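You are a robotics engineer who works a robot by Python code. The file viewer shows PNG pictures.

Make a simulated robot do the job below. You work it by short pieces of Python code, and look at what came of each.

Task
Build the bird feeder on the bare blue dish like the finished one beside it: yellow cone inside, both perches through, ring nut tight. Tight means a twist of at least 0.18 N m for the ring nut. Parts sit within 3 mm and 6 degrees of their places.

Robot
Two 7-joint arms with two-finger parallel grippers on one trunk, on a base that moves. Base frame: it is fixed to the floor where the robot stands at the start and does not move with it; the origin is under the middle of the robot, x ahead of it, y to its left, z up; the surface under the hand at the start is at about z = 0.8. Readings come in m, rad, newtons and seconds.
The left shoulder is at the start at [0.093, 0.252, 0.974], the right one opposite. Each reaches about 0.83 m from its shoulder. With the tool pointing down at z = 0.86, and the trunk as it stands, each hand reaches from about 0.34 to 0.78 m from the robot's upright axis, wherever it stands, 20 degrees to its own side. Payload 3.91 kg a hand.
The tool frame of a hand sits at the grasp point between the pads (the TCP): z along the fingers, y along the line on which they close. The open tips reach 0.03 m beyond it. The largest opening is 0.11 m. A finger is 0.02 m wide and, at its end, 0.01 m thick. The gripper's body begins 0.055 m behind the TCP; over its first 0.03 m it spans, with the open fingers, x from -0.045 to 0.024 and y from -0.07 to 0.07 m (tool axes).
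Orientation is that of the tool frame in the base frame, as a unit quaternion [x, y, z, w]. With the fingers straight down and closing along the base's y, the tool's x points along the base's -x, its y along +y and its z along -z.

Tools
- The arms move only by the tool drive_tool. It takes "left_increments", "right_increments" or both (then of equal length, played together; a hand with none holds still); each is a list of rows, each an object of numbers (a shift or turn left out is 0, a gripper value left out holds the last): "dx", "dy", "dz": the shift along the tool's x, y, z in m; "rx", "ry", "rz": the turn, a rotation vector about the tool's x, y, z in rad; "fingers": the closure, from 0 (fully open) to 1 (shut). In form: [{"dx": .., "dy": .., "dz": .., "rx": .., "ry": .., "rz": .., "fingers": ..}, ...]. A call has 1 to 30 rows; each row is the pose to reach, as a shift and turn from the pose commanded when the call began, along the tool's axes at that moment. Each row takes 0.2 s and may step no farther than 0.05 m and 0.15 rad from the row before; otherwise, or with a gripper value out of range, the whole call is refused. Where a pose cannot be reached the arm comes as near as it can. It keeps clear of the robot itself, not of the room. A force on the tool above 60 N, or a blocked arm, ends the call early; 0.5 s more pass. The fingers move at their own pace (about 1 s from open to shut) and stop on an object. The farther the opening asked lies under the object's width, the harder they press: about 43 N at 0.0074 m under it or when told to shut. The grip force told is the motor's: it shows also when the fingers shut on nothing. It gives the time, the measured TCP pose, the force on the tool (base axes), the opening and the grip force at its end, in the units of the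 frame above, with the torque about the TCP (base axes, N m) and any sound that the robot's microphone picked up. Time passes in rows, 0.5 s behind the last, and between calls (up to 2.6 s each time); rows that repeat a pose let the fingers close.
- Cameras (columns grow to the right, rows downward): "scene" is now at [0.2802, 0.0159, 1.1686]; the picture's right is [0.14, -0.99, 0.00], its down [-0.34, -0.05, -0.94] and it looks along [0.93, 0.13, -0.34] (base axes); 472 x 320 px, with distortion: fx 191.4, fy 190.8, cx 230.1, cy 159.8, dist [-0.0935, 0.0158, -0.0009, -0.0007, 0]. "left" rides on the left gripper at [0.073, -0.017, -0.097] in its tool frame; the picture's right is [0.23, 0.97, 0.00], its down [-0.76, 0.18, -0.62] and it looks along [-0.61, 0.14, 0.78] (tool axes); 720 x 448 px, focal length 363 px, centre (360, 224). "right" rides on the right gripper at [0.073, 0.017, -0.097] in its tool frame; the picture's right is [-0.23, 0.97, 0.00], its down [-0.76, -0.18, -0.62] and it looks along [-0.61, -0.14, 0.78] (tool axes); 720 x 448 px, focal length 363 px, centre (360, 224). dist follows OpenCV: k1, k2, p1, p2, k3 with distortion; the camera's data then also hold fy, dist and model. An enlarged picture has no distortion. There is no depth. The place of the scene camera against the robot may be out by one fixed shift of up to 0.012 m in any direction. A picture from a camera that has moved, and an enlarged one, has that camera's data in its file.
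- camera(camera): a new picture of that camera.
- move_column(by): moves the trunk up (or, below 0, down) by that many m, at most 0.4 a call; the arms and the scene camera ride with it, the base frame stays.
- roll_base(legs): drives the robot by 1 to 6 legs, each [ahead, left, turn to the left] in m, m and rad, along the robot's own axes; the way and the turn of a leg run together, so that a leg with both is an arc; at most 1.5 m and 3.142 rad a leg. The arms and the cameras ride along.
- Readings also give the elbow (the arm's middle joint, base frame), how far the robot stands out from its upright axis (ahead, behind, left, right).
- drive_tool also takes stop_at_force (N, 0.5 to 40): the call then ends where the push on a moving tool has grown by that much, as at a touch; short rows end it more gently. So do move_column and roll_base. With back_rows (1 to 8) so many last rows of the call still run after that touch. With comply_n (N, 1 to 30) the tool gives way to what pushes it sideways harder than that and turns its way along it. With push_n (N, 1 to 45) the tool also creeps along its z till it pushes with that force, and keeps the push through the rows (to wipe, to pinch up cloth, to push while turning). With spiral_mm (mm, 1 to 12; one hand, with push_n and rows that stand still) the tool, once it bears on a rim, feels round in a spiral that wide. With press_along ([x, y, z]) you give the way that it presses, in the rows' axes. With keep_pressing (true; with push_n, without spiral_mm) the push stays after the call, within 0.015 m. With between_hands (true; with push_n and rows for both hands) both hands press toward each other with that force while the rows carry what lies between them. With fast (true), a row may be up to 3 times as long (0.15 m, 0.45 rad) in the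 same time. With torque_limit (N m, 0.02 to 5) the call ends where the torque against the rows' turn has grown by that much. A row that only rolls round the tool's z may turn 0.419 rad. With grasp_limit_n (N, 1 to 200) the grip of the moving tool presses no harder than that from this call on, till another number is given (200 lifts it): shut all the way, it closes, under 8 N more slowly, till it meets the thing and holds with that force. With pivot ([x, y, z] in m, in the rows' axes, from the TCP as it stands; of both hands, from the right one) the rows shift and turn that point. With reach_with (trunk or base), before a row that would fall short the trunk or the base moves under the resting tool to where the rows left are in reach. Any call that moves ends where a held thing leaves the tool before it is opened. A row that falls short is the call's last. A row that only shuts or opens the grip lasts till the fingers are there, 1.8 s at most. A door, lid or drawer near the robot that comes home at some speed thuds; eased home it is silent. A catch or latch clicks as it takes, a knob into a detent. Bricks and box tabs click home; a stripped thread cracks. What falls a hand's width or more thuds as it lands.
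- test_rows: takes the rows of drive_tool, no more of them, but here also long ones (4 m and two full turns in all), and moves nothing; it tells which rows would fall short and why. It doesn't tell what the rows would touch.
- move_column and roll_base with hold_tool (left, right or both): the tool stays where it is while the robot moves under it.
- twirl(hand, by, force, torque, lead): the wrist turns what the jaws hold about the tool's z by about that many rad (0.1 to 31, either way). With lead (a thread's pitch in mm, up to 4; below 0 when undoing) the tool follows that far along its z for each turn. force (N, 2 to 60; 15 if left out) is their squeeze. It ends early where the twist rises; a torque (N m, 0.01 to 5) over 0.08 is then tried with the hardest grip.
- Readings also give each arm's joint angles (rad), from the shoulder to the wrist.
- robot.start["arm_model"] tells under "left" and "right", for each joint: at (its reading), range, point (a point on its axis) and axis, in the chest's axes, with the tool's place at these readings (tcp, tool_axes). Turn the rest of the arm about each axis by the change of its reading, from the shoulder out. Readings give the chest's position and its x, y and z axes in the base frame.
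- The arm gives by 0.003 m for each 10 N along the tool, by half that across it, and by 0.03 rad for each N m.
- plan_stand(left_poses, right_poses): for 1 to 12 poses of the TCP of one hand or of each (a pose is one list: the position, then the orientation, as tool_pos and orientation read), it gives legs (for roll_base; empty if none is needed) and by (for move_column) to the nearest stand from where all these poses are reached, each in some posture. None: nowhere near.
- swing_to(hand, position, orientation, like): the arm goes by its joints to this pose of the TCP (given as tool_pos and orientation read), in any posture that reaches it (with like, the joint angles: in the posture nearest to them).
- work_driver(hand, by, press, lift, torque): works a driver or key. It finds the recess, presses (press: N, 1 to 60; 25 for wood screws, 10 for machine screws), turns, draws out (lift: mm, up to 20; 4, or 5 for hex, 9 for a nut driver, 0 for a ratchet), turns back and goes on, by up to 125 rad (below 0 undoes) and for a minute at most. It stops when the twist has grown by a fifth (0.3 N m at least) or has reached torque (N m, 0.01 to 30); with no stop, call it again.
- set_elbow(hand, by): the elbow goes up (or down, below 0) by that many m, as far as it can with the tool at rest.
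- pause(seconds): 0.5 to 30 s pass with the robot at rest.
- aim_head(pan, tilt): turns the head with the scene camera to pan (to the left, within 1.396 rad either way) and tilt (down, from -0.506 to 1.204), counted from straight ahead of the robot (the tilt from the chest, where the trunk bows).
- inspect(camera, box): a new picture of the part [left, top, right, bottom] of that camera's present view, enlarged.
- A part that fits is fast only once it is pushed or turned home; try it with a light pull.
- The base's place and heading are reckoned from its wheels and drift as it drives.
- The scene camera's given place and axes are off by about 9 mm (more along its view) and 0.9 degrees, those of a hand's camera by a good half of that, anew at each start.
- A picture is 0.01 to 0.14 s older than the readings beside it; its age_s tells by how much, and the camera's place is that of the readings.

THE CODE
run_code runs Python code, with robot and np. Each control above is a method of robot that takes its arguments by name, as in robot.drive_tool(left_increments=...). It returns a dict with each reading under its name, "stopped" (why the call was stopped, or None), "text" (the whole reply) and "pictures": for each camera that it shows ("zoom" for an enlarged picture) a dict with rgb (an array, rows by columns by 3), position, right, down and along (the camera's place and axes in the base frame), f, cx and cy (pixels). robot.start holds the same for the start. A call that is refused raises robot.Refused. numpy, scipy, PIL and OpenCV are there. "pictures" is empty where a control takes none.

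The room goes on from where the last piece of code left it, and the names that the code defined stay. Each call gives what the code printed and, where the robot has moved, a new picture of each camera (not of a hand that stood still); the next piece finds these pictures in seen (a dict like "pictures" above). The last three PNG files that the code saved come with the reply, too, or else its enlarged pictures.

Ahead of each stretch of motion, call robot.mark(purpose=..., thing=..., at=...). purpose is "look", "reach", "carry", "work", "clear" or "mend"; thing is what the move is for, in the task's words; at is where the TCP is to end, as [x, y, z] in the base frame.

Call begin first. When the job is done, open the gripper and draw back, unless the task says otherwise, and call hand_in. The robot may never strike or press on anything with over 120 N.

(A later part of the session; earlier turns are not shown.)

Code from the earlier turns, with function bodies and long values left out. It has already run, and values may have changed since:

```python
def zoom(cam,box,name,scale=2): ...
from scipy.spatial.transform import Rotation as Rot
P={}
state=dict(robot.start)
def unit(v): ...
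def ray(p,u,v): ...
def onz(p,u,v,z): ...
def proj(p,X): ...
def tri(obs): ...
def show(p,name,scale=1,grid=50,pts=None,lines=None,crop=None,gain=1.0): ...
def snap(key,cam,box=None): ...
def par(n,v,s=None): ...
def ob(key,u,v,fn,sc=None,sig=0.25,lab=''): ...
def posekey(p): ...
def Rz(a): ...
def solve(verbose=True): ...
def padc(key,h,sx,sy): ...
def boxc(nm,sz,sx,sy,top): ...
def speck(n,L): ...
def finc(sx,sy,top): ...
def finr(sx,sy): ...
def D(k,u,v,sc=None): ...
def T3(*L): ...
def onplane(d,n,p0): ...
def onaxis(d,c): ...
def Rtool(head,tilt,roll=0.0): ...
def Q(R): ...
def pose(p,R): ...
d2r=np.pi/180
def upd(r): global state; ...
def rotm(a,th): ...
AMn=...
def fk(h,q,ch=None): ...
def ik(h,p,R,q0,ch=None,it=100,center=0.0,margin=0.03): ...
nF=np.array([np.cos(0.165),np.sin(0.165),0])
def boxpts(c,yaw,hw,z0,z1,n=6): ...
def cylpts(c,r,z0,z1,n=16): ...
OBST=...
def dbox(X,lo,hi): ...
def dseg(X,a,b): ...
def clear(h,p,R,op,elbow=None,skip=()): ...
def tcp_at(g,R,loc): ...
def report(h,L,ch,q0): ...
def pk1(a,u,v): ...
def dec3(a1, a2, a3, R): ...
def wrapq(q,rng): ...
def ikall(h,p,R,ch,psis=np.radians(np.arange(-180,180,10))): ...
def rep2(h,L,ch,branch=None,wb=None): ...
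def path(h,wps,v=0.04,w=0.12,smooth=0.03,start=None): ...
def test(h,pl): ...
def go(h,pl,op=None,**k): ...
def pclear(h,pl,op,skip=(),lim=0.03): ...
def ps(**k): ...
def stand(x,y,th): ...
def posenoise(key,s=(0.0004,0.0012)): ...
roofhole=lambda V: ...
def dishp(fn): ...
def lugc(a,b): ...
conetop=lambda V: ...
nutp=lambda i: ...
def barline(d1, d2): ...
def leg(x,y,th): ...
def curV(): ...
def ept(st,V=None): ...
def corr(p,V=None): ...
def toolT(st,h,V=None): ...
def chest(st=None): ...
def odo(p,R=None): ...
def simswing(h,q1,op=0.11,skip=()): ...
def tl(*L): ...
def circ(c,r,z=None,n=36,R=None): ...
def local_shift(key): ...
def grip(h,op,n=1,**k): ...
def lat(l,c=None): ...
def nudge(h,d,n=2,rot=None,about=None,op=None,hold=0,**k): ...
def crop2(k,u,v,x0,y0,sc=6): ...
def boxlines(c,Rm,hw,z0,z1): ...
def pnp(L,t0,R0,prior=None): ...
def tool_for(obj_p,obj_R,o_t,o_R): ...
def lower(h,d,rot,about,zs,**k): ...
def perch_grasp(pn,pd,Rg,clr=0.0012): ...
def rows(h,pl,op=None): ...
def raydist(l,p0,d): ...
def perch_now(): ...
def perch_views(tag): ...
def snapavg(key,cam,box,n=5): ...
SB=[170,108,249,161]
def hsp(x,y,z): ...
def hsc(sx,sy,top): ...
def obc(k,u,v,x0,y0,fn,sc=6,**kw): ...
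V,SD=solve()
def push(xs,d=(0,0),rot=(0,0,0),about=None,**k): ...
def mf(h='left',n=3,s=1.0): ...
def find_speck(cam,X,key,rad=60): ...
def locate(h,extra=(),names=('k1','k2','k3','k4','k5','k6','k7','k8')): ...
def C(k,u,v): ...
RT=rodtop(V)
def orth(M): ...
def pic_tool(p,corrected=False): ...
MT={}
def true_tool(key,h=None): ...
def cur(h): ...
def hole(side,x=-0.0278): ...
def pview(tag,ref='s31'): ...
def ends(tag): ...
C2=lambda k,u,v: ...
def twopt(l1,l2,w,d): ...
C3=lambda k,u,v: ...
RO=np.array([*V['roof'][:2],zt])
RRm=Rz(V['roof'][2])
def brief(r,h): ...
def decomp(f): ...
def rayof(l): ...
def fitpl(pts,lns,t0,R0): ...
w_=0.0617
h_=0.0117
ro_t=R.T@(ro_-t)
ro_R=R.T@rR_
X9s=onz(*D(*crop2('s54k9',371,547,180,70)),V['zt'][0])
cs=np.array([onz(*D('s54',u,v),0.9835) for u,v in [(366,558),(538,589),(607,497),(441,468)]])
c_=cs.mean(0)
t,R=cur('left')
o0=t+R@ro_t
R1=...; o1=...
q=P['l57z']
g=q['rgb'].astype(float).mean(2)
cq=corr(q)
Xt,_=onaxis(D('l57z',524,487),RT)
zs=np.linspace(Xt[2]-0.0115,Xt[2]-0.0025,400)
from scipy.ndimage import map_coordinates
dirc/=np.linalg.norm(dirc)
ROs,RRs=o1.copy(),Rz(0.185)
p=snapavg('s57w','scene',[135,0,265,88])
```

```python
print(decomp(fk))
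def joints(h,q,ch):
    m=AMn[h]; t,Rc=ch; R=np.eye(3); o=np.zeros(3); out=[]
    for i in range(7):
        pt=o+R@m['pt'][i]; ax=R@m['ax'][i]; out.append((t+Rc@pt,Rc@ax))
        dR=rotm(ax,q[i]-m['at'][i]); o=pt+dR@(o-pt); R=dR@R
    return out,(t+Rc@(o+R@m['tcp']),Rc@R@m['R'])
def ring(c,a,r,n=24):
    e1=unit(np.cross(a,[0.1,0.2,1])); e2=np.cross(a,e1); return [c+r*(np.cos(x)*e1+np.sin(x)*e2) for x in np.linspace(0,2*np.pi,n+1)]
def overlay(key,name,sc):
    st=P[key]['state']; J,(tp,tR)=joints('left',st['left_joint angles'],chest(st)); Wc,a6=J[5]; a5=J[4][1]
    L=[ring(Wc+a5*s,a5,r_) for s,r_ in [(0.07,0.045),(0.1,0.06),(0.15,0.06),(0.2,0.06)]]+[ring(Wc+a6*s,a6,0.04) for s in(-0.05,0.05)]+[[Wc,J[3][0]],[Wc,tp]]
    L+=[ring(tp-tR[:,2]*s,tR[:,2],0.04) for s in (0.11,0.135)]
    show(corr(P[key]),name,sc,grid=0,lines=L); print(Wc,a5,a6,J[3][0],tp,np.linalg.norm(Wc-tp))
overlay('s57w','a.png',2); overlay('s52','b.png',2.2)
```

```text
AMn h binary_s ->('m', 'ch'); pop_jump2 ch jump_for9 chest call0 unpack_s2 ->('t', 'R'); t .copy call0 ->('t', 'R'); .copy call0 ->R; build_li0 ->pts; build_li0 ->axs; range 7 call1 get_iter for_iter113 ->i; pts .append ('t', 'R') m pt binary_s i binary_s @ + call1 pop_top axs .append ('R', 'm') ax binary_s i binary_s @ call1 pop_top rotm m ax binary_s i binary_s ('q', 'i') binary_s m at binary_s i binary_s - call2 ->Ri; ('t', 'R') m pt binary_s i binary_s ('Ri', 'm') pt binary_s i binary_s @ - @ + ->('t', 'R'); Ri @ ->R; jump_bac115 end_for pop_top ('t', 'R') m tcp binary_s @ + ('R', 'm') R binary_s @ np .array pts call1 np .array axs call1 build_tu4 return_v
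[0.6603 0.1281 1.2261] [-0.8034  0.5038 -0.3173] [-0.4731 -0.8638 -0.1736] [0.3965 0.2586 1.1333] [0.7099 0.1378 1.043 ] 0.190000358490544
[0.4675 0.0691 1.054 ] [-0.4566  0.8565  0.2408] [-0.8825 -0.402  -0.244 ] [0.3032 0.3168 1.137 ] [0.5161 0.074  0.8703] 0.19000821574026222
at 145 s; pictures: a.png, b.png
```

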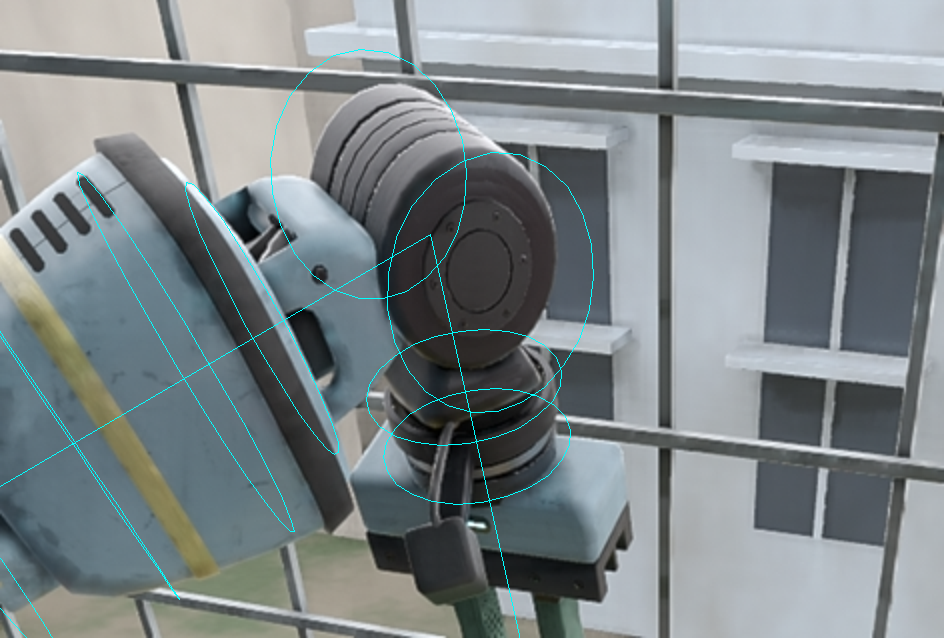

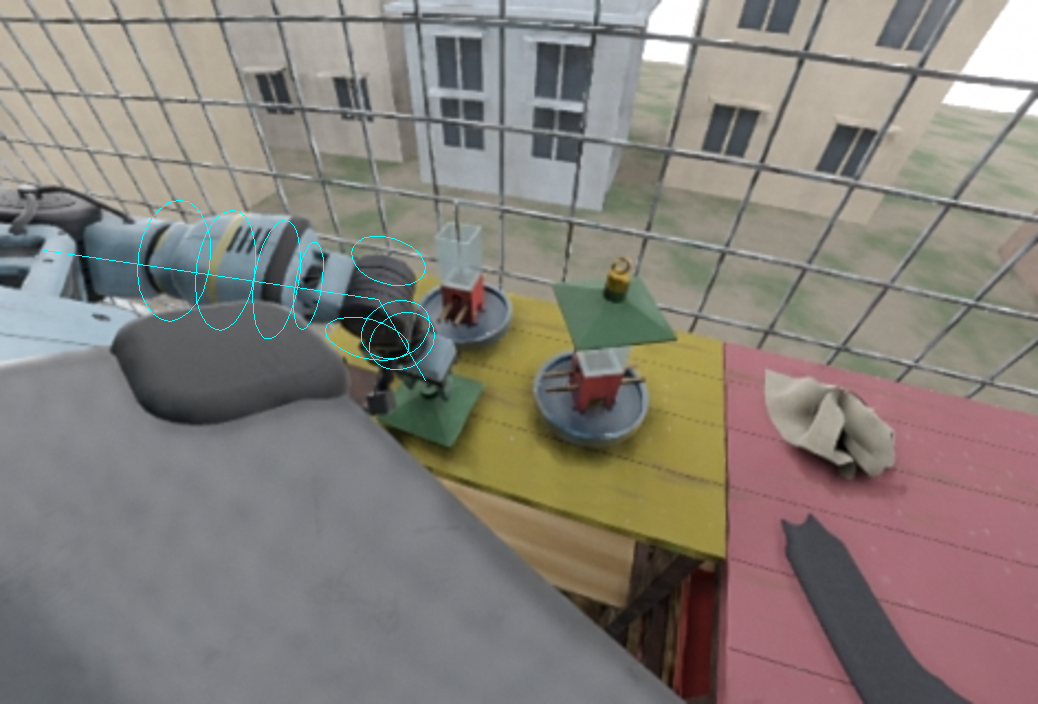

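```python
FC=np.array([V['fin'][0],V['fin'][1],0]); FR=Rz(V['finroof'][1])
def roofcloud(c,Rm,ze,top):
    pts=[]
    for f_,z in [(1,ze),(1,ze-0.004),(0.75,ze+0.0073),(0.5,ze+0.0146),(0.25,ze+0.022)]:
        for s in np.linspace(-1,1,13):
            for a,b in[(s,1),(s,-1),(1,s),(-1,s)]: pts.append([a*f_*0.0617,b*f_*0.0617,z])
    for z in np.arange(ze+0.022,top+0.001,0.006):
        for a in np.linspace(0,2*np.pi,10,endpoint=False): pts.append([0.014*np.cos(a),0.014*np.sin(a),z])
    return np.array(pts)@Rm.T+c
OBST['fin']=np.vstack([OBST['fin'],roofcloud(FC,FR,0.988,1.064)])
OBST['roof']=roofcloud(np.array([0.7173,0.1376,0]),RRs,0.988,1.024)
ALLP=np.vstack([OBST[k] for k in('fin','roof','rod')]); ALLP=ALLP[ALLP[:,2]>0.93]
def foreclear(J,X=None):
    X=ALLP if X is None else X
    Wc=J[5][0]; a5=unit(J[4][0]-Wc); s=(X-Wc)@a5; rho=np.linalg.norm(X-Wc-np.outer(s,a5),axis=1)
    prof=np.array([[0,0.055],[0.04,0.055],[0.06,0.05],[0.075,0.069],[0.09,0.068],[0.11,0.066],[0.13,0.063],[0.16,0.058],[0.2,0.05],[0.25,0.05],[0.3,0.065],[0.35,0.065]])
    ss=np.linspace(0,0.35,36); rr=np.interp(ss,prof[:,0],prof[:,1])
    d=np.hypot(s[:,None]-ss,np.maximum(rho[:,None]-rr,0)).min(1)
    ins=(s>0)&(s<0.35)&(rho<np.interp(s,ss,rr)); d[ins]=(rho-np.interp(s,ss,rr))[ins]
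    return d.min()
NUT=np.array([V['nut'][0],V['nut'][1],0.8005])
def evalpose(h,p,R,ch,psis=np.radians(np.arange(-100,101,10))):
    sol,d=ikall(h,p,R,ch,psis); out=[]
    for psi,q,mg,e in sol:
        J,_=joints(h,q,ch); out.append((int(round(np.degrees(psi))),q,mg,foreclear(J),e))
    return out,d
sol,d=evalpose('left',*cur('left'),chest())
print(state['left_joint angles'])
for s in sol:
    if s[1][1]<1.57 and s[1][5]<0: print(s[0],s[1].round(2),round(s[2],2),s[4])
Rn=Rtool(0.165,0); pn=NUT+[0,0,0.033]
for st in [(0.058,-0.224,-0.239),(0.058,-0.224,-0.6),(0.1,-0.18,-0.6),(0.15,-0.15,-0.24),(0.15,-0.15,-0.5),(0.15,-0.15,-0.8),(0.15,-0.075,-0.5),(0.15,-0.075,-0.8),(0.15,-0.075,-1.1),(0.12,0,-0.9)]:
    sol,d=evalpose('left',pn,Rn,stand(*st))
    print(st,round(d,3),[(s[0],round(float(s[2]),2),round(float(s[3]),3)) for s in sol if s[1][1]<1.57 and s[1][5]<0 and s[3]>0])
print('right')
for st in [(0.15,-0.15,0.0),(0.15,-0.15,0.3),(0.15,-0.15,0.6),(0.1,-0.18,0.6),(0.15,-0.075,0.6)]:
    sol,d=evalpose('right',pn,Rtool(0.3,0),stand(*st))
    print(st,round(d,3),[(s[0],round(float(s[2]),2),round(float(s[3]),3)) for s in sol if s[1][1]<1.57 and s[1][5]>0 and s[3]>0])
```

```text
[1.628, 1.15, -0.918, 1.532, 1.225, -1.693, 0.707]
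-100 [ 1.89  1.2  -1.29  1.53  1.35 -1.58  0.74] 0.43 [0.3914 0.2657 1.166 ]
-90 [ 2.22  1.21 -1.72  1.53  1.47 -1.45  0.76] 0.55 [0.3869 0.2678 1.2004]
-80 [ 2.51  1.17 -2.12  1.53  1.59 -1.33  0.77] 0.44 [0.3838 0.2639 1.2349]
-70 [ 2.72  1.09 -2.44  1.53  1.71 -1.2   0.76] 0.13 [0.3822 0.2543 1.2683]
20 [ 2.77  0.11  2.53  1.53 -2.56 -0.69 -0.46] 0.04 [0.4282 0.0023 1.3868]
30 [ 2.7   0.02  2.4   1.53 -2.33 -0.77 -0.6 ] 0.16 [ 0.4371 -0.028   1.3722]
40 [ 2.61 -0.06  2.27  1.53 -2.14 -0.87 -0.71] 0.29 [ 0.4459 -0.0552  1.3523]
50 [ 2.52 -0.13  2.13  1.53 -1.97 -0.98 -0.78] 0.27 [ 0.4543 -0.0785  1.3279]
60 [ 2.41 -0.19  1.99  1.53 -1.83 -1.1  -0.83] 0.22 [ 0.462  -0.0972  1.2996]
70 [ 2.3  -0.22  1.83  1.53 -1.69 -1.22 -0.85] 0.18 [ 0.4689 -0.1107  1.2683]
80 [ 2.18 -0.25  1.68  1.53 -1.57 -1.35 -0.86] 0.16 [ 0.4747 -0.1186  1.2349]
90 [ 2.06 -0.25  1.52  1.53 -1.45 -1.47 -0.85] 0.15 [ 0.4792 -0.1206  1.2004]
100 [ 1.95 -0.23  1.36  1.53 -1.33 -1.59 -0.83] 0.17 [ 0.4823 -0.1167  1.166 ]
(0.058, -0.224, -0.239) 0.701 []
(0.058, -0.224, -0.6) 0.617 [(-80, 0.72, 0.003), (-70, 0.68, 0.006), (-60, 0.47, 0.007), (-50, 0.27, 0.009), (-40, 0.07, 0.011), (40, 0.1, 0.013), (50, 0.26, 0.012), (60, 0.42, 0.01), (70, 0.45, 0.009), (80, 0.43, 0.009), (90, 0.42, 0.003)]
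(0.1, -0.18, -0.6) 0.589 [(-100, 0.57, 0.003), (-90, 0.66, 0.008), (-80, 0.74, 0.014), (-70, 0.64, 0.019), (-60, 0.42, 0.025), (-50, 0.21, 0.03), (-40, 0.02, 0.034), (40, 0.1, 0.027), (50, 0.26, 0.024), (60, 0.28, 0.021), (70, 0.24, 0.017), (80, 0.22, 0.011), (90, 0.2, 0.006)]
(0.15, -0.15, -0.24) 0.64 [(-70, 0.33, 0.003), (-60, 0.33, 0.003), (-50, 0.27, 0.002)]
(0.15, -0.15, -0.5) 0.576 [(-100, 0.56, 0.005), (-90, 0.65, 0.017), (-80, 0.75, 0.023), (-70, 0.6, 0.029), (-60, 0.4, 0.035), (-50, 0.21, 0.04), (-40, 0.03, 0.043), (40, 0.07, 0.028), (50, 0.1, 0.023), (60, 0.05, 0.018), (70, 0.0, 0.014)]
(0.15, -0.15, -0.8) 0.511 [(-80, 0.77, 0.031), (-70, 0.56, 0.043), (-60, 0.24, 0.047), (40, 0.12, 0.049), (50, 0.25, 0.048), (60, 0.27, 0.042), (70, 0.21, 0.034), (80, 0.17, 0.026), (90, 0.14, 0.018), (100, 0.14, 0.01)]
(0.15, -0.075, -0.5) 0.609 [(-100, 0.59, 0.012), (-90, 0.66, 0.016), (-80, 0.73, 0.02), (-70, 0.62, 0.025), (-60, 0.43, 0.028), (-50, 0.26, 0.032), (-40, 0.08, 0.034), (40, 0.08, 0.004)]
(0.15, -0.075, -0.8) 0.539 [(-80, 0.76, 0.028), (-70, 0.59, 0.045), (-60, 0.33, 0.047), (-50, 0.11, 0.048), (40, 0.09, 0.042), (50, 0.24, 0.036), (60, 0.19, 0.029), (70, 0.14, 0.021), (80, 0.1, 0.013), (90, 0.08, 0.006)]
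(0.15, -0.075, -1.1) 0.486 [(-80, 0.77, 0.032), (-70, 0.47, 0.048), (30, 0.09, 0.052), (40, 0.19, 0.051), (50, 0.3, 0.049), (60, 0.41, 0.047), (70, 0.43, 0.038), (80, 0.38, 0.029), (90, 0.35, 0.02), (100, 0.33, 0.012)]
(0.12, 0, -0.9) 0.579 [(-90, 0.65, 0.002), (-80, 0.75, 0.028), (-70, 0.63, 0.038), (-60, 0.4, 0.042), (-50, 0.18, 0.045), (40, 0.11, 0.02), (50, 0.26, 0.013), (60, 0.32, 0.004)]
right
(0.15, -0.15, 0.0) 0.683 []
(0.15, -0.15, 0.3) 0.608 [(-50, 0.05, 0.002), (-40, 0.08, 0.013), (40, 0.08, 0.049), (50, 0.25, 0.049), (60, 0.33, 0.049), (70, 0.35, 0.049), (80, 0.36, 0.046), (90, 0.36, 0.042), (100, 0.35, 0.038)]
(0.15, -0.15, 0.6) 0.538 [(-60, 0.16, 0.007), (-50, 0.22, 0.02), (-40, 0.09, 0.032), (50, 0.11, 0.053), (60, 0.33, 0.054), (70, 0.58, 0.053), (80, 0.6, 0.053), (90, 0.58, 0.052), (100, 0.54, 0.051)]
(0.1, -0.18, 0.6) 0.592 [(-50, 0.26, 0.003), (-40, 0.1, 0.015), (40, 0.03, 0.051), (50, 0.22, 0.051), (60, 0.38, 0.051), (70, 0.4, 0.05), (80, 0.41, 0.049), (90, 0.41, 0.046), (100, 0.39, 0.041)]
(0.15, -0.075, 0.6) 0.521 [(-80, 0.17, 0.005), (-70, 0.21, 0.015), (-60, 0.27, 0.025), (-50, 0.25, 0.033), (-40, 0.12, 0.042), (50, 0.02, 0.053), (60, 0.27, 0.053), (70, 0.5, 0.053), (80, 0.5, 0.051), (90, 0.49, 0.05), (100, 0.45, 0.045)]
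at 145 s; pictures: none, as the robot has not moved
```

```python
for sgn in (1,-1):
    r=robot.test_rows(left_increments=[{'rz':sgn*0.3*i} for i in range(1,13 if sgn>0 else 8)]); print(r['text'][:900]); 
print(AMn['right']['rng'])
pr=np.array([RT[0],RT[1],1.037+0.033])
for st in [(0.15,-0.15,0.6),(0.15,-0.1,0.5),(0.15,-0.075,0.5),(0.15,-0.075,0.6),(0.13,-0.075,0.6),(0.12,-0.05,0.6),(0.15,-0.075,0.7),(0.13,-0.1,0.7)]:
    sol,d=evalpose('right',pn,Rtool(0.25,0),stand(*st))
    print(st,'nut',round(d,3),[(s[0],round(float(s[2]),2),round(float(s[3]),3)) for s in sol if s[1][1]<1.57 and s[1][5]>0 and s[0]>0],[s[1].round(2) for s in sol if s[0]==80])
    sol,d=evalpose('right',pr,Rtool(0.25,0),stand(*st))
    print('     rod',round(d,3),[(s[0],round(float(s[2]),2),round(float(s[3]),3)) for s in sol if s[1][1]<1.57 and s[1][5]>0 and s[0]>0],[s[1].round(2) for s in sol if s[0]==80])
print(decomp(ps)); print(decomp(leg))
```

```text
every row is in reach
every row is in reach
[[-1.1519  2.9671]
 [-0.4014  2.5656]
 [-2.5656  2.5656]
 [ 0.0349  2.5133]
 [-2.8623  2.8623]
 [-2.0071  2.0071]
 [-3.002   3.002 ]]
(0.15, -0.15, 0.6) nut 0.538 [(50, 0.11, 0.053), (60, 0.33, 0.054), (70, 0.58, 0.053), (80, 0.65, 0.053), (90, 0.63, 0.052), (100, 0.54, 0.051)] [array([ 1.77,  0.93, -1.71,  1.35, -1.63,  1.25, -2.36]), array([ 1.77,  0.93, -1.71,  1.35,  1.52, -1.25,  0.78])]
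     rod 0.604 [(30, 0.05, 0.17), (40, 0.21, 0.169), (50, 0.37, 0.169), (60, 0.5, 0.158), (70, 0.46, 0.137), (80, 0.38, 0.114), (90, 0.31, 0.091), (100, 0.23, 0.066)] [array([ 2.18,  0.14, -1.7 ,  0.89, -1.35,  1.62, -2.05]), array([ 2.18,  0.14, -1.7 ,  0.89,  1.79, -1.62,  1.09])]
(0.15, -0.1, 0.5) nut 0.547 [(50, 0.14, 0.053), (60, 0.35, 0.053), (70, 0.54, 0.052), (80, 0.55, 0.051), (90, 0.53, 0.05), (100, 0.51, 0.046)] [array([ 1.78,  0.88, -1.72,  1.3 , -1.61,  1.25, -2.46]), array([ 1.78,  0.88, -1.72,  1.3 ,  1.53, -1.25,  0.69])]
     rod 0.592 [(30, 0.07, 0.171), (40, 0.23, 0.17), (50, 0.38, 0.169), (60, 0.5, 0.166), (70, 0.47, 0.142), (80, 0.39, 0.117), (90, 0.31, 0.091), (100, 0.22, 0.064)] [array([ 2.19,  0.15, -1.69,  0.99, -1.35,  1.62, -2.06]), array([ 2.19,  0.15, -1.69,  0.99,  1.8 , -1.62,  1.08])]
(0.15, -0.075, 0.5) nut 0.542 [(50, 0.12, 0.053), (60, 0.34, 0.053), (70, 0.51, 0.052), (80, 0.52, 0.051), (90, 0.5, 0.049), (100, 0.48, 0.043)] [array([ 1.77,  0.94, -1.71,  1.32, -1.62,  1.25, -2.49]), array([ 1.77,  0.94, -1.71,  1.32,  1.52, -1.25,  0.66])]
     rod 0.574 [(30, 0.06, 0.172), (40, 0.21, 0.171), (50, 0.37, 0.17), (60, 0.53, 0.169), (70, 0.5, 0.148), (80, 0.4, 0.121), (90, 0.31, 0.092), (100, 0.21, 0.062)] [array([ 2.2 ,  0.24, -1.7 ,  1.12, -1.34,  1.6 , -2.02]), array([ 2.2 ,  0.24, -1.7 ,  1.12,  1.8 , -1.6 ,  1.12])]
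(0.15, -0.075, 0.6) nut 0.521 [(50, 0.02, 0.053), (60, 0.27, 0.053), (70, 0.55, 0.053), (80, 0.55, 0.051), (90, 0.54, 0.05), (100, 0.5, 0.045)] [array([ 1.71,  1.11, -1.65,  1.44, -1.65,  1.24, -2.45]), array([ 1.71,  1.11, -1.65,  1.44,  1.49, -1.24,  0.69])]
     rod 0.549 [(40, 0.15, 0.172), (50, 0.31, 0.17), (60, 0.48, 0.169), (70, 0.52, 0.158), (80, 0.42, 0.127), (90, 0.31, 0.096), (100, 0.2, 0.063)] [array([ 2.23,  0.41, -1.72,  1.28, -1.33,  1.59, -1.93]), array([ 2.23,  0.41, -1.72,  1.28,  1.81, -1.59,  1.21])]
(0.13, -0.075, 0.6) nut 0.54 [(50, 0.07, 0.053), (60, 0.31, 0.052), (70, 0.48, 0.051), (80, 0.49, 0.05), (90, 0.47, 0.047), (100, 0.44, 0.04)] [array([ 1.72,  1.07, -1.65,  1.33, -1.62,  1.25, -2.52]), array([ 1.72,  1.07, -1.65,  1.33,  1.52, -1.25,  0.63])]
     rod 0.563 [(40, 0.14, 0.171), (50, 0.3, 0.17), (60, 0.48, 0.169), (70, 0.51, 0.152), (80, 0.41, 0.123), (90, 0.31, 0.093), (100, 0.21, 0.061)] [array([ 2.22,  0.4 , -1.73,  1.2 , -1.34,  1.6 , -2.  ]), array([ 2.22,  0.4 , -1.73,  1.2 ,  1.8 , -1.6 ,  1.14])]
(0.12, -0.05, 0.6) nut 0.547 [(50, 0.07, 0.051), (60, 0.32, 0.051), (70, 0.41, 0.05), (80, 0.41, 0.047), (90, 0.4, 0.041), (100, 0.38, 0.035)] [array([ 1.7 ,  1.1 , -1.62,  1.29, -1.61,  1.25, -2.59]), array([ 1.7 ,  1.1 , -1.62,  1.29,  1.53, -1.25,  0.55])]
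     rod 0.553 [(40, 0.11, 0.172), (50, 0.27, 0.17), (60, 0.45, 0.169), (70, 0.52, 0.155), (80, 0.42, 0.124), (90, 0.31, 0.093), (100, 0.2, 0.059)] [array([ 2.23,  0.47, -1.74,  1.26, -1.34,  1.59, -2.02]), array([ 2.23,  0.47, -1.74,  1.26,  1.81, -1.59,  1.12])]
(0.15, -0.075, 0.7) nut 0.503 [(60, 0.15, 0.053), (70, 0.54, 0.053), (80, 0.57, 0.052), (90, 0.55, 0.05), (100, 0.52, 0.046)] [array([ 1.58,  1.28, -1.52,  1.53, -1.67,  1.24, -2.43]), array([ 1.58,  1.28, -1.52,  1.53,  1.47, -1.24,  0.71])]
     rod 0.523 [(40, 0.07, 0.173), (50, 0.23, 0.171), (60, 0.41, 0.169), (70, 0.54, 0.166), (80, 0.43, 0.135), (90, 0.31, 0.102), (100, 0.19, 0.069)] [array([-0.88,  2.56,  1.38,  1.43, -1.33,  1.58, -1.86]), array([-0.88,  2.56,  1.38,  1.43,  1.81, -1.58,  1.28]), array([ 2.26,  0.58, -1.76,  1.43, -1.33,  1.58, -1.86]), array([ 2.26,  0.58, -1.76,  1.43,  1.81, -1.58,  1.28])]
(0.13, -0.1, 0.7) nut 0.525 [(60, 0.25, 0.053), (70, 0.55, 0.053), (80, 0.55, 0.051), (90, 0.53, 0.05), (100, 0.5, 0.045)] [array([ 1.66,  1.19, -1.59,  1.42, -1.64,  1.24, -2.45]), array([ 1.66,  1.19, -1.59,  1.42,  1.5 , -1.24,  0.69])]
     rod 0.555 [(40, 0.09, 0.172), (50, 0.26, 0.17), (60, 0.44, 0.169), (70, 0.52, 0.155), (80, 0.41, 0.126), (90, 0.31, 0.095), (100, 0.2, 0.063)] [array([ 2.23,  0.49, -1.75,  1.25, -1.34,  1.59, -1.95]), array([ 2.23,  0.49, -1.75,  1.25,  1.81, -1.59,  1.19])]
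robot .plan_stand () build_ma0 k dict_mer1 call1 ->r; print r text binary_s .replace 
   call2 call1 pop_top return_c0 push_exc robot .Refused check_ex pop_jump22 ->e; print refused e call2 pop_top pop_exce None ->e; delete_f2 return_c0 None ->e; delete_f2 reraise1 reraise0 copy3 pop_exce reraise1
state robot x, y, heading binary_s unpack_s3 ->('x0', 'y0'); ->t0; Rz t0 unary_ne call1 ('x', 'x0') - ('y', 'y0') - 0 build_li3 @ None 2 binary_s ->('d', 'th'); t0 - ->a; abs a call1 1e-06 bool(<) pop_jump21 np .eye 2 call1 jump_for121 np .array np .sin a call1 a / 1 np .cos a call1 - unary_ne a / build_li2 1 np .cos a call1 - a / np .sin a call1 a / build_li2 build_li2 call1 ->M; build_li0 map float np .linalg .solve ('M', 'd') call2 call2 list_ext1 float a call1 list_app1 return_v
at 145 s; pictures: scene
```

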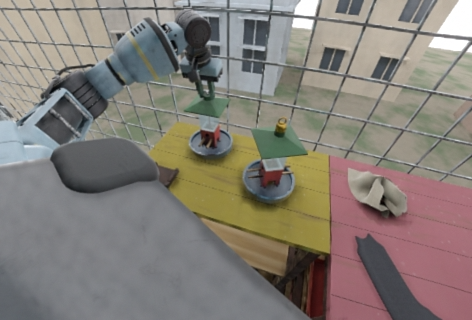

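```python
ST=(0.11,-0.075,0.65)
t,R=cur('left')
Rl=Rtool(-0.7,d2r(30) if callable(d2r) else 30*d2r); plw=np.array([0.56,0.27,1.10])
pl=path('left',[(t+[-0.008,0,0.045],R),(plw,Rl)],v=0.03,smooth=0.02)
for p_,R_ in pl: print(p_.round(3))
test('left',pl); pclear('left',pl[1:],0.05)
x0,y0,th0=state['robot x, y, heading']
for s in (0,0.5,1):
    st=tuple(np.array([x0,y0,th0])*(1-s)+np.array(ST)*s)
    sol,d=evalpose('left',plw,Rl,stand(*st),np.radians(np.arange(-130,-50,10)))
    print(s,round(d,3),[(s_[0],round(float(s_[2]),2)) for s_ in sol if s_[1][5]<0],[(s_[1].round(2),s_[4].round(2)) for s_ in sol if s_[0]==-100 and s_[1][5]<0])
mt,mR=MT['left']; cpos=plw+Rl@mt; cR=Rl@mR; x=cR.T@(RT-cpos); print(cpos,360+363*x[0]/x[2],224+363*x[1]/x[2])
print(leg(*ST))
```

```text
[0.708 0.137 1.056]
[0.701 0.14  1.077]
[0.688 0.15  1.089]
[0.672 0.166 1.091]
[0.654 0.182 1.093]
[0.637 0.199 1.094]
[0.619 0.215 1.095]
[0.601 0.231 1.097]
[0.584 0.248 1.098]
[0.568 0.263 1.099]
[0.56 0.27 1.1 ]
11 rows: every row is in reach
{'rod': ('fing-', 0.022, 0), 'roof': ('fing-', 0.027, 0)}
0 0.461 [(-130, 0.22), (-120, 0.09), (-120, 0.35), (-110, 0.49), (-110, 0.42), (-100, 0.62), (-90, 0.66), (-80, 0.59), (-70, 0.5), (-60, 0.38)] [(array([ 1.93,  1.85, -1.27,  1.73,  1.9 , -1.39, -0.56]), array([0.19, 0.34, 1.18]))]
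0.5 0.466 [(-130, 0.27), (-120, 0.41), (-110, 0.54), (-100, 0.01), (-100, 0.68), (-90, 0.29), (-90, 0.68), (-80, 0.49), (-80, 0.42), (-70, 0.42), (-70, 0.22), (-60, 0.32)] [(array([-1.14,  2.04,  1.81,  1.71,  1.77, -1.33, -0.29]), array([0.2 , 0.42, 1.18])), (array([ 2.  ,  1.1 , -1.33,  1.71,  1.77, -1.33, -0.29]), array([0.2 , 0.42, 1.18]))]
1 0.522 [(-130, 0.34), (-120, 0.46), (-110, 0.57), (-100, 0.69), (-90, 0.78), (-80, 0.73), (-70, 0.61), (-60, 0.5)] [(array([ 2.01,  0.36, -1.33,  1.44,  1.71, -1.31, -0.27]), array([0.2 , 0.43, 1.19]))]
[0.4649 0.3276 1.1423] 324.43441362209165 243.02734671797262
[0.08377267855867432, 0.14050427187696865, 0.889]
at 145 s; pictures: scene
```

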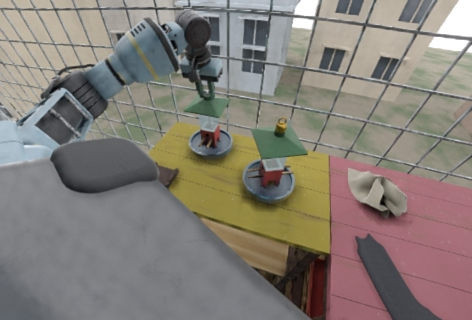

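```python
for (x,y,th) in [(0.0,0.5,1.57),(0.1,0.55,1.57),(-0.15,0.5,1.57),(0.11,-0.075,0.65)]:
    b=np.array([x,y,0]); Rb=Rz(th)
    Lp=[pose(b+Rb@np.array([0.66,0.25,1.1]),Rtool(th,0.3)),pose(b+Rb@np.array([0.25,0.8,1.1]),Rtool(th+1,0.3))]
    Rp=[pose(b+Rb@np.array([0.66,-0.25,1.1]),Rtool(th,0.3)),pose(b+Rb@np.array([0.25,-0.8,1.1]),Rtool(th-1,0.3))]
    print((x,y,th)); 
    r=robot.plan_stand(left_poses=Lp,right_poses=Rp); print(r['text'].replace('\n',' | ')[:500])
    if r.get('legs'):
        X,Y,TH=state['robot x, y, heading']
        for a_,l_,w in r['legs']:
            M=np.eye(2) if abs(w)<1e-6 else np.array([[np.sin(w)/w,-(1-np.cos(w))/w],[(1-np.cos(w))/w,np.sin(w)/w]])
            d_=Rz(TH)[:2,:2]@M@[a_,l_]; X+=d_[0];Y+=d_[1];TH+=w
        print('  ->',round(X,3),round(Y,3),round(TH,3))
```

```text
(0.0, 0.5, 1.57)
legs: [[-0.3, 0.825, 0.0], [0.0, 0.0, 1.571]] | by: 0.0
  -> -0.038 0.648 1.332
(0.1, 0.55, 1.57)
legs: [[-0.225, 0.825, 0.0], [0.0, 0.0, 1.571]] | by: 0.0
  -> 0.035 0.63 1.332
(-0.15, 0.5, 1.57)
legs: [[-0.45, 0.825, 0.0], [0.0, 0.0, 1.571]] | by: 0.0
  -> -0.184 0.683 1.332
(0.11, -0.075, 0.65)
legs: [[0.0, 0.225, 0.0], [0.0, 0.0, 1.047]] | by: 0.0
  -> 0.112 -0.006 0.808
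at 145 s; pictures: scene
```

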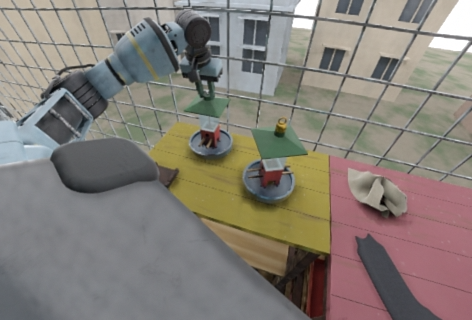

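```python
t,R=cur('left')
plw=np.array([0.61,0.10,1.115])
pl=[(t,R)]+path('left',[(t+[-0.008,0,0.05],R),(plw,R)],v=0.025,smooth=0.02)
test('left',pl); pclear('left',pl[2:],0.05)
robot.mark(purpose='clear',thing='green roof',at=odo(plw))
r=go('left',pl,op=[0.045,0.05,0.06,0.07])
p=snapavg('s58','scene',[168,80,247,133]); show(corr(p),'s58.png',2,grid=0,pts=[RT])
p=snapavg('s58b','scene',SB); show(corr(p),'s58b.png',2,grid=0)
p=snap('l58','left'); show(corr(p),'l58.png',1.5,grid=0)
```

```text
9 rows: every row is in reach
{'rod': ('fing-', 0.022, 0), 'roof': ('fing-', 0.024, 0)}
t 147.4 stop None pos [0.6081, 0.1023, 1.1146] F [-0.7, 0.4, 0.0] T [0.01, 0.0, -0.01] op 0.0704 gf 0.0 q [1.67, 1.279, -0.803, 1.927, 1.407, -1.902, 0.969] elb [0.3643, 0.2831, 1.1541]
  | left joints allow a turn about the tool's z of: [3.84, -1.92]
   off target mm [ 1.6  3.4 -1.5] mrad [-0.5 -2.1 -6.9]
at 147 s; pictures: scene, left, s58.png, s58b.png, l58.png
```

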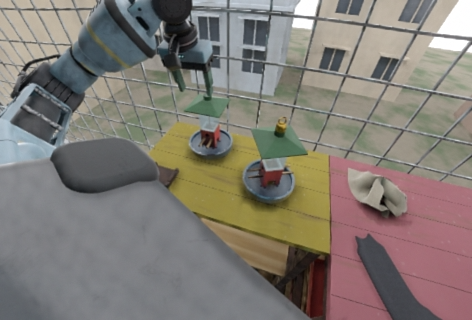

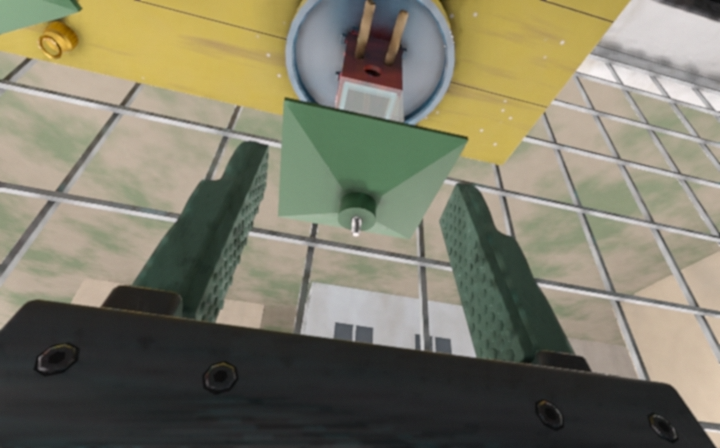

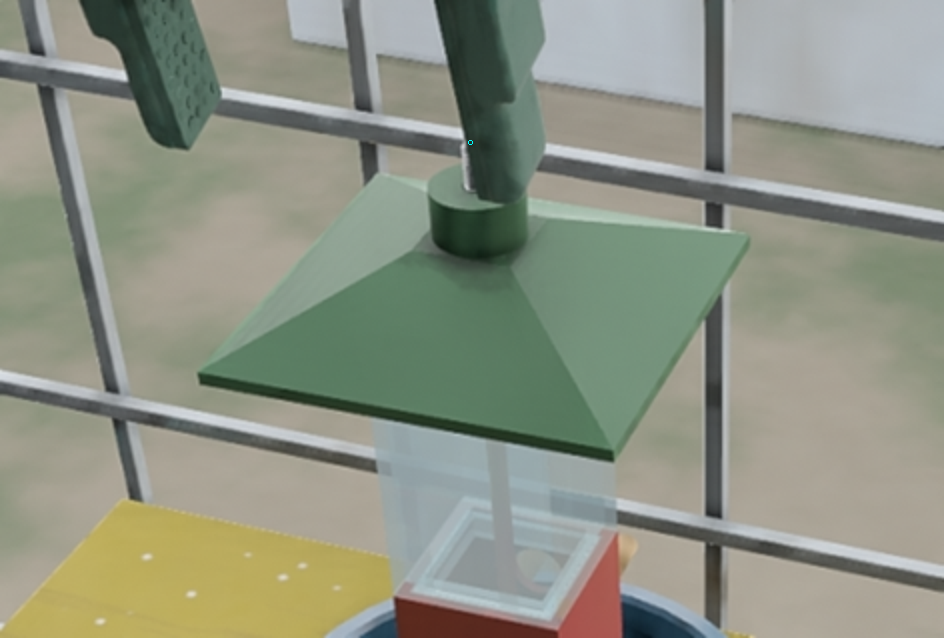

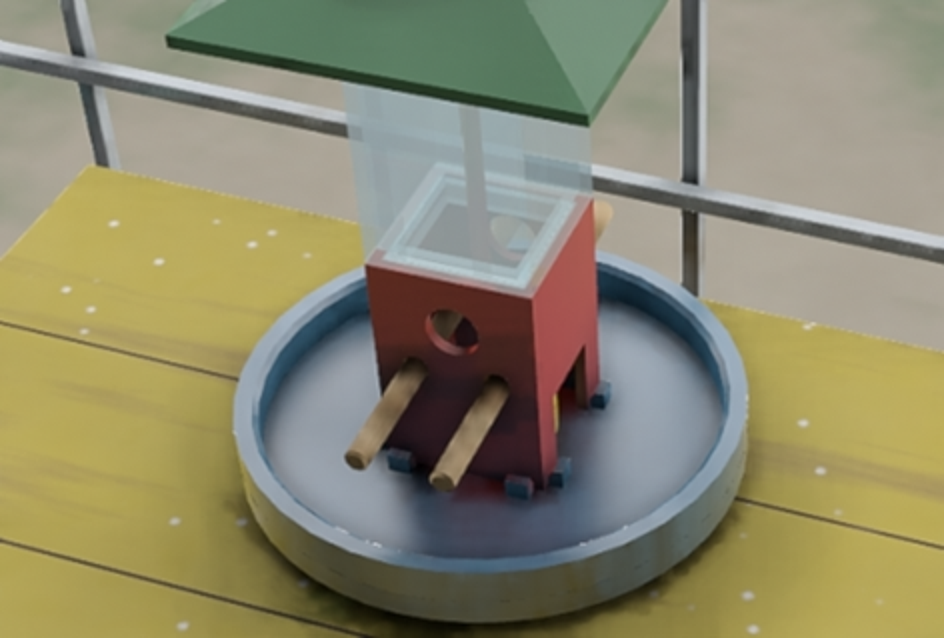

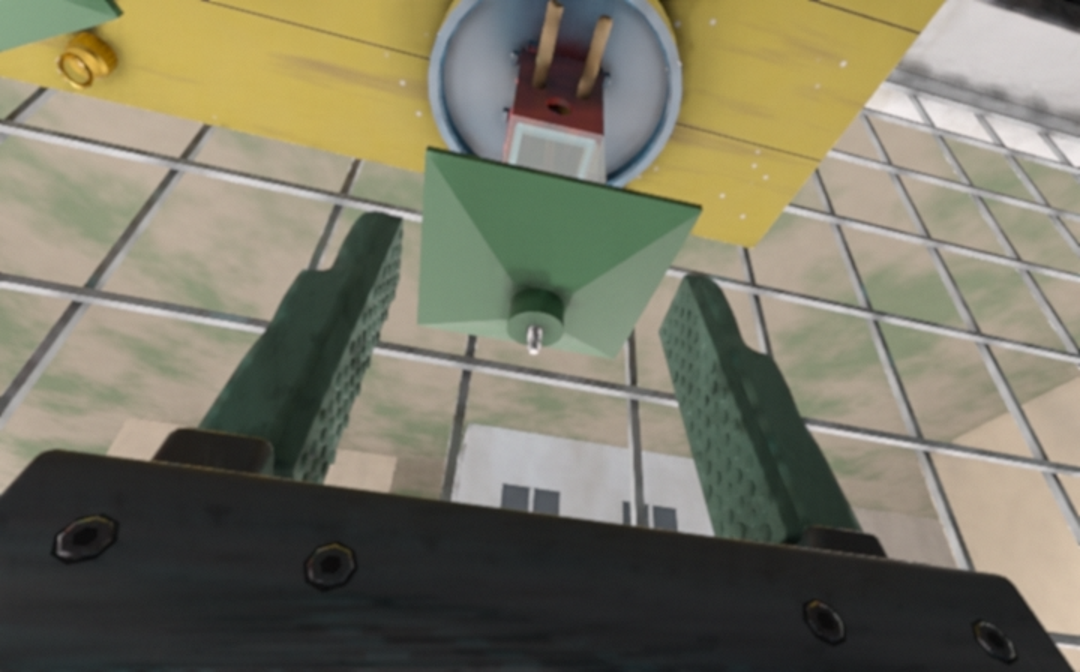

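```python
print(locate('left')); locate('scene',names=('k1','k2','k3','k6','k8'))
p=snapavg('l58n','left',[0,0,225,140]); show(corr(p),'a.png',1.5,grid=0,pts=[NUT,NUT+[0,0,0.0189]])
p=snapavg('l58r','left',[250,90,507,250]); show(corr(p),'b.png',1.5,grid=0,pts=[RT])
p=snapavg('s58f','scene',[225,85,360,177]); show(corr(p),'c.png',2,grid=0,pts=[NUT])
```

```text
locate 1 [-0.3 -0.3] [-0.0004 -0.0005 -0.0001  0.0012 -0.0008 -0.0008]
(array([0.6114, 0.1027, 1.1131]), array([[-0.9482, -0.1778,  0.2632],
       [-0.1716,  0.9841,  0.0467],
       [-0.2673, -0.0008, -0.9636]]))
locate 4 [ 0.2  0.1 -0.1 -0.3  0.3  0.5 -0.4 -0.3] [-0.0003 -0.0008  0.0022  0.0002  0.     -0.0005]
at 147 s; pictures: a.png, b.png, c.png
```

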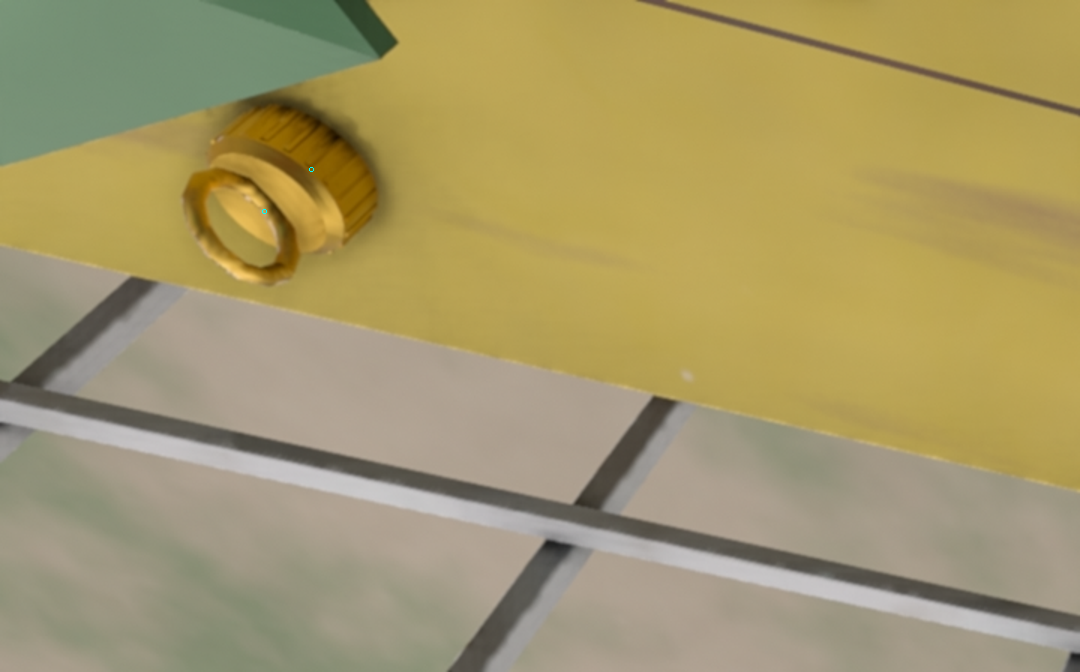

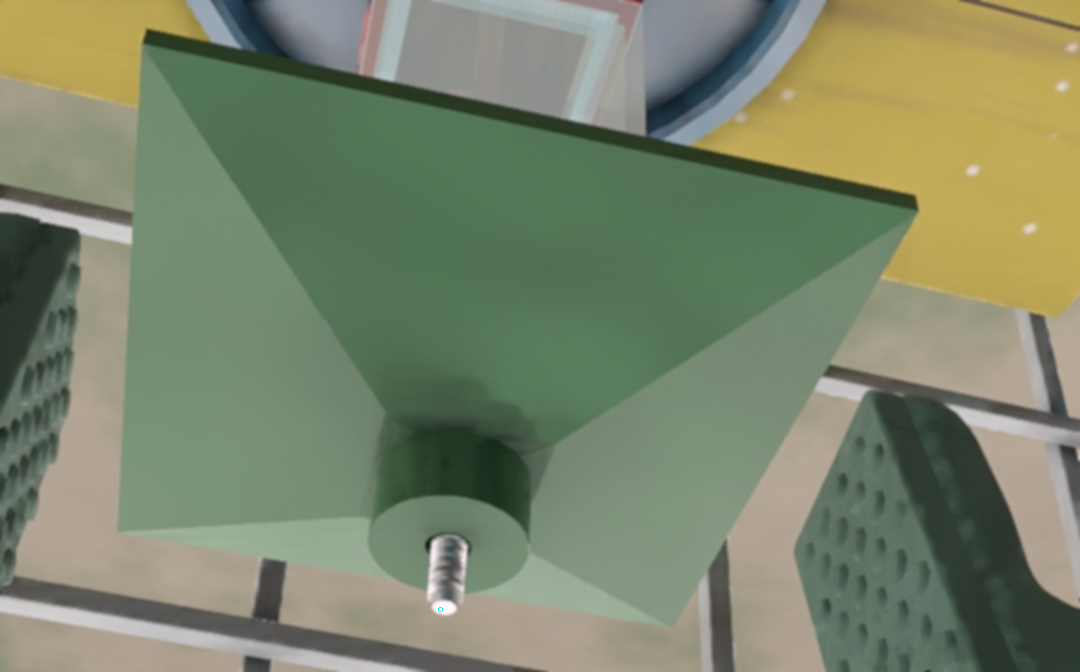

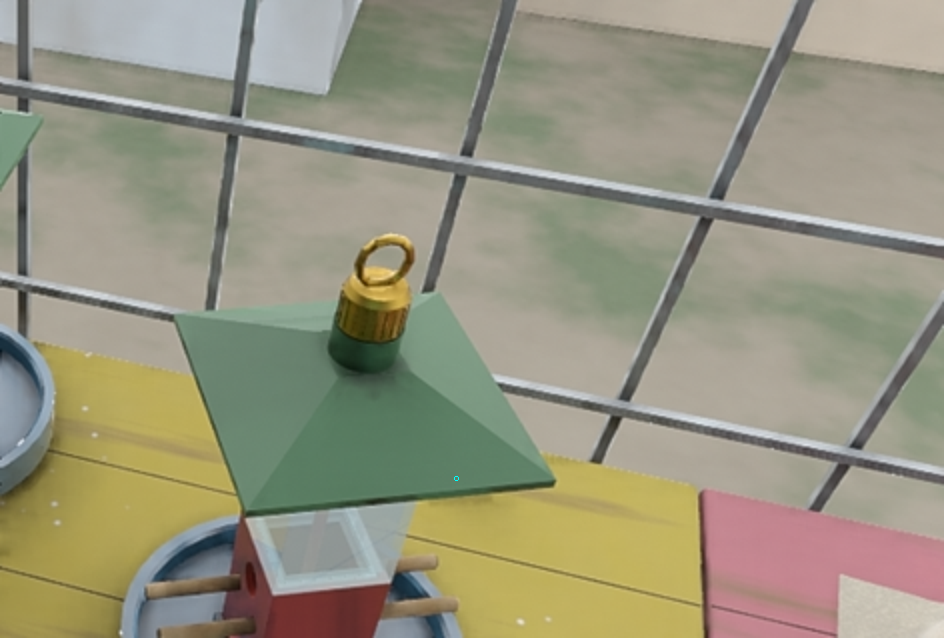

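```python
zt_=V['zt'][0]
print(locate('left',extra=[(X9s,('l58r',1062,86)),(np.r_[V['k6'],zt_],('l58r',1030,229))][:0],names=('k1','k2','k3','k4','k5','k6','k8')))
for k in ['k4','k5','k6']: print(k,proj(corr(P['l58r']),np.r_[V[k],zt_])*1.5)
def tri(l1,l2):
    o1,d1=rayof(l1); o2,d2=rayof(l2); s=np.linalg.lstsq(np.c_[d1,-d2],o2-o1,rcond=None)[0]; a,b=o1+s[0]*d1,o2+s[1]*d2; return (a+b)/2,np.linalg.norm(a-b)
print('tip',tri(('l58r',445,607),('s57',471.5,142)))
RC={}
for nm,a,b in [('mm',(143,43),(613,449)),('mp',(918,210),(198,371)),('pm',(118,531),(750,235)),('pp',(671,626),(380,174))]:
    RC[nm],e=tri(('l58r',*a),('s58',*b)); print(nm,RC[nm],e)
print(np.mean(list(RC.values()),0))
o1,d1=rayof(('s58f',600,405)); _,d2=rayof(('s58f',850,456)); n_=np.cross(d1,d2)
for uv in [(568,524),(20,402),(1060,632)]:
    X=onplane(D('l58n',*uv),n_,o1); print(X,X@nF)
print('table back edge',[onz(*D('l58n',*uv),zt_)@nF for uv in [(0,245),(1080,491)]], NUT@nF)
print('fin corner',tri(('l58n',381,58),('s58f',441,293)))
```

```text
locate 2 [-1.6 -0.3  2.3 -0. ] [-0.0002 -0.0004 -0.0001  0.0009  0.0009 -0.0016]
(array([0.6112, 0.1031, 1.1131]), array([[-0.9479, -0.1796,  0.2631],
       [-0.1732,  0.9837,  0.0476],
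       [-0.2674, -0.0004, -0.9636]]))
k4 [[852.6091 204.3307]]
k5 [[828.9781 223.5084]]
k6 [[899.2931 237.9304]]
tip (array([0.7193, 0.1396, 1.0352]), np.float64(0.001271480293504284))
mm [0.6696 0.0667 0.9872] 0.0016095586626407483
mp [0.6445 0.1863 0.9895] 0.0010785830144730022
pm [0.7931 0.0901 0.9857] 0.0013522618214579219
pp [0.7692 0.2113 0.9861] 0.0017087744775202863
[0.7191 0.1386 0.9871]
[ 0.8949 -0.1181  0.8225] 0.863336306220004
[ 0.9087 -0.2365  0.8276] 0.8575558180094847
[0.879  0.0014 0.8188] 0.8672664224122879
table back edge [np.float64(0.8349097484570432), np.float64(0.834490658547054)] 0.7935433845896829
fin corner (array([ 0.7483, -0.1182,  0.9328]), np.float64(0.09131503253577258))
at 147 s; pictures: 1026_zoom.png, 1028_zoom.png, 1030_zoom.png
```

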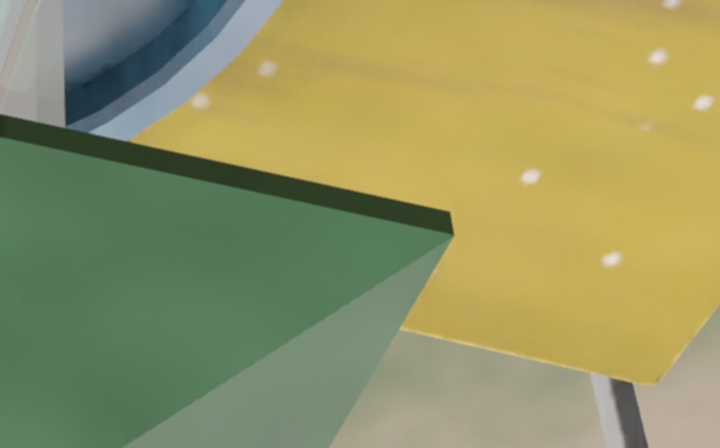

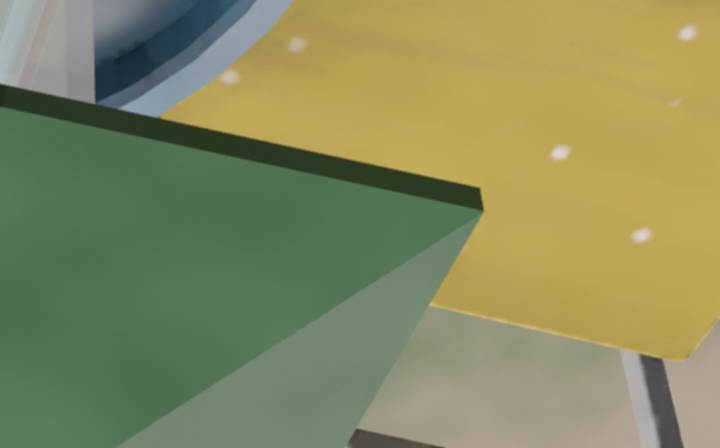

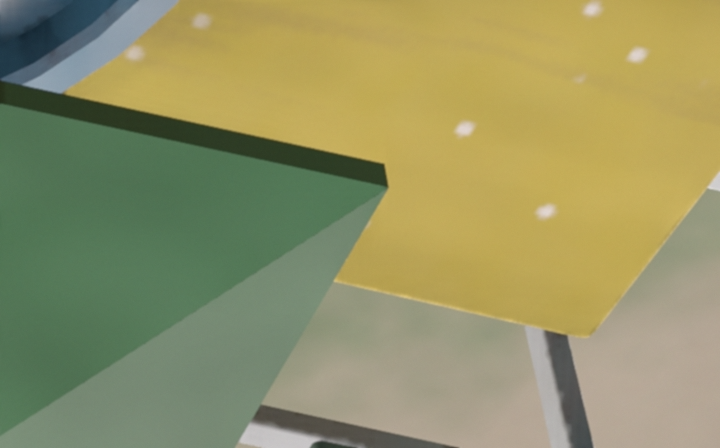

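```python
robot.mark(purpose='reach',thing='ring nut',at=odo(pn))
r=upd(robot.roll_base(legs=[leg(*ST)])); brief(r,'right'); print(r['robot x, y, heading'])
r=upd(robot.aim_head(pan=-0.7,tilt=0.45))
state['epoch']='e2'; par('e2',V['e1'].copy(),[0.01,0.01,0.0007,0.0015,0.0015,0.02]); V=curV()
p=snap('s59','scene'); show(corr(p),'s59.png',2,pts=[RT,NUT]+[np.r_[V['k%d'%i],zt_] for i in range(1,9)])
p=snap('r59','right'); show(corr(p),'r59.png',1.5,pts=[RT,NUT])
print(P['s59']['position'],P['s59']['along'])
```

```text
t 150.5 stop None pos [0.7069, -0.0318, 1.2418] F [0.1, 0.3, 0.0] T [0.0, 0.0, -0.01] op 0.1101 gf 0.0 q [2.321, 0.876, -1.258, 1.59, -1.443, 2.005, -2.386] elb [0.6215, -0.3031, 1.2604]
[0.113, -0.0703, 0.634]
[ 0.3063 -0.0209  1.3681] [ 0.8982 -0.0573 -0.4358]
at 152 s; pictures: scene, right, left, s59.png, r59.png
```

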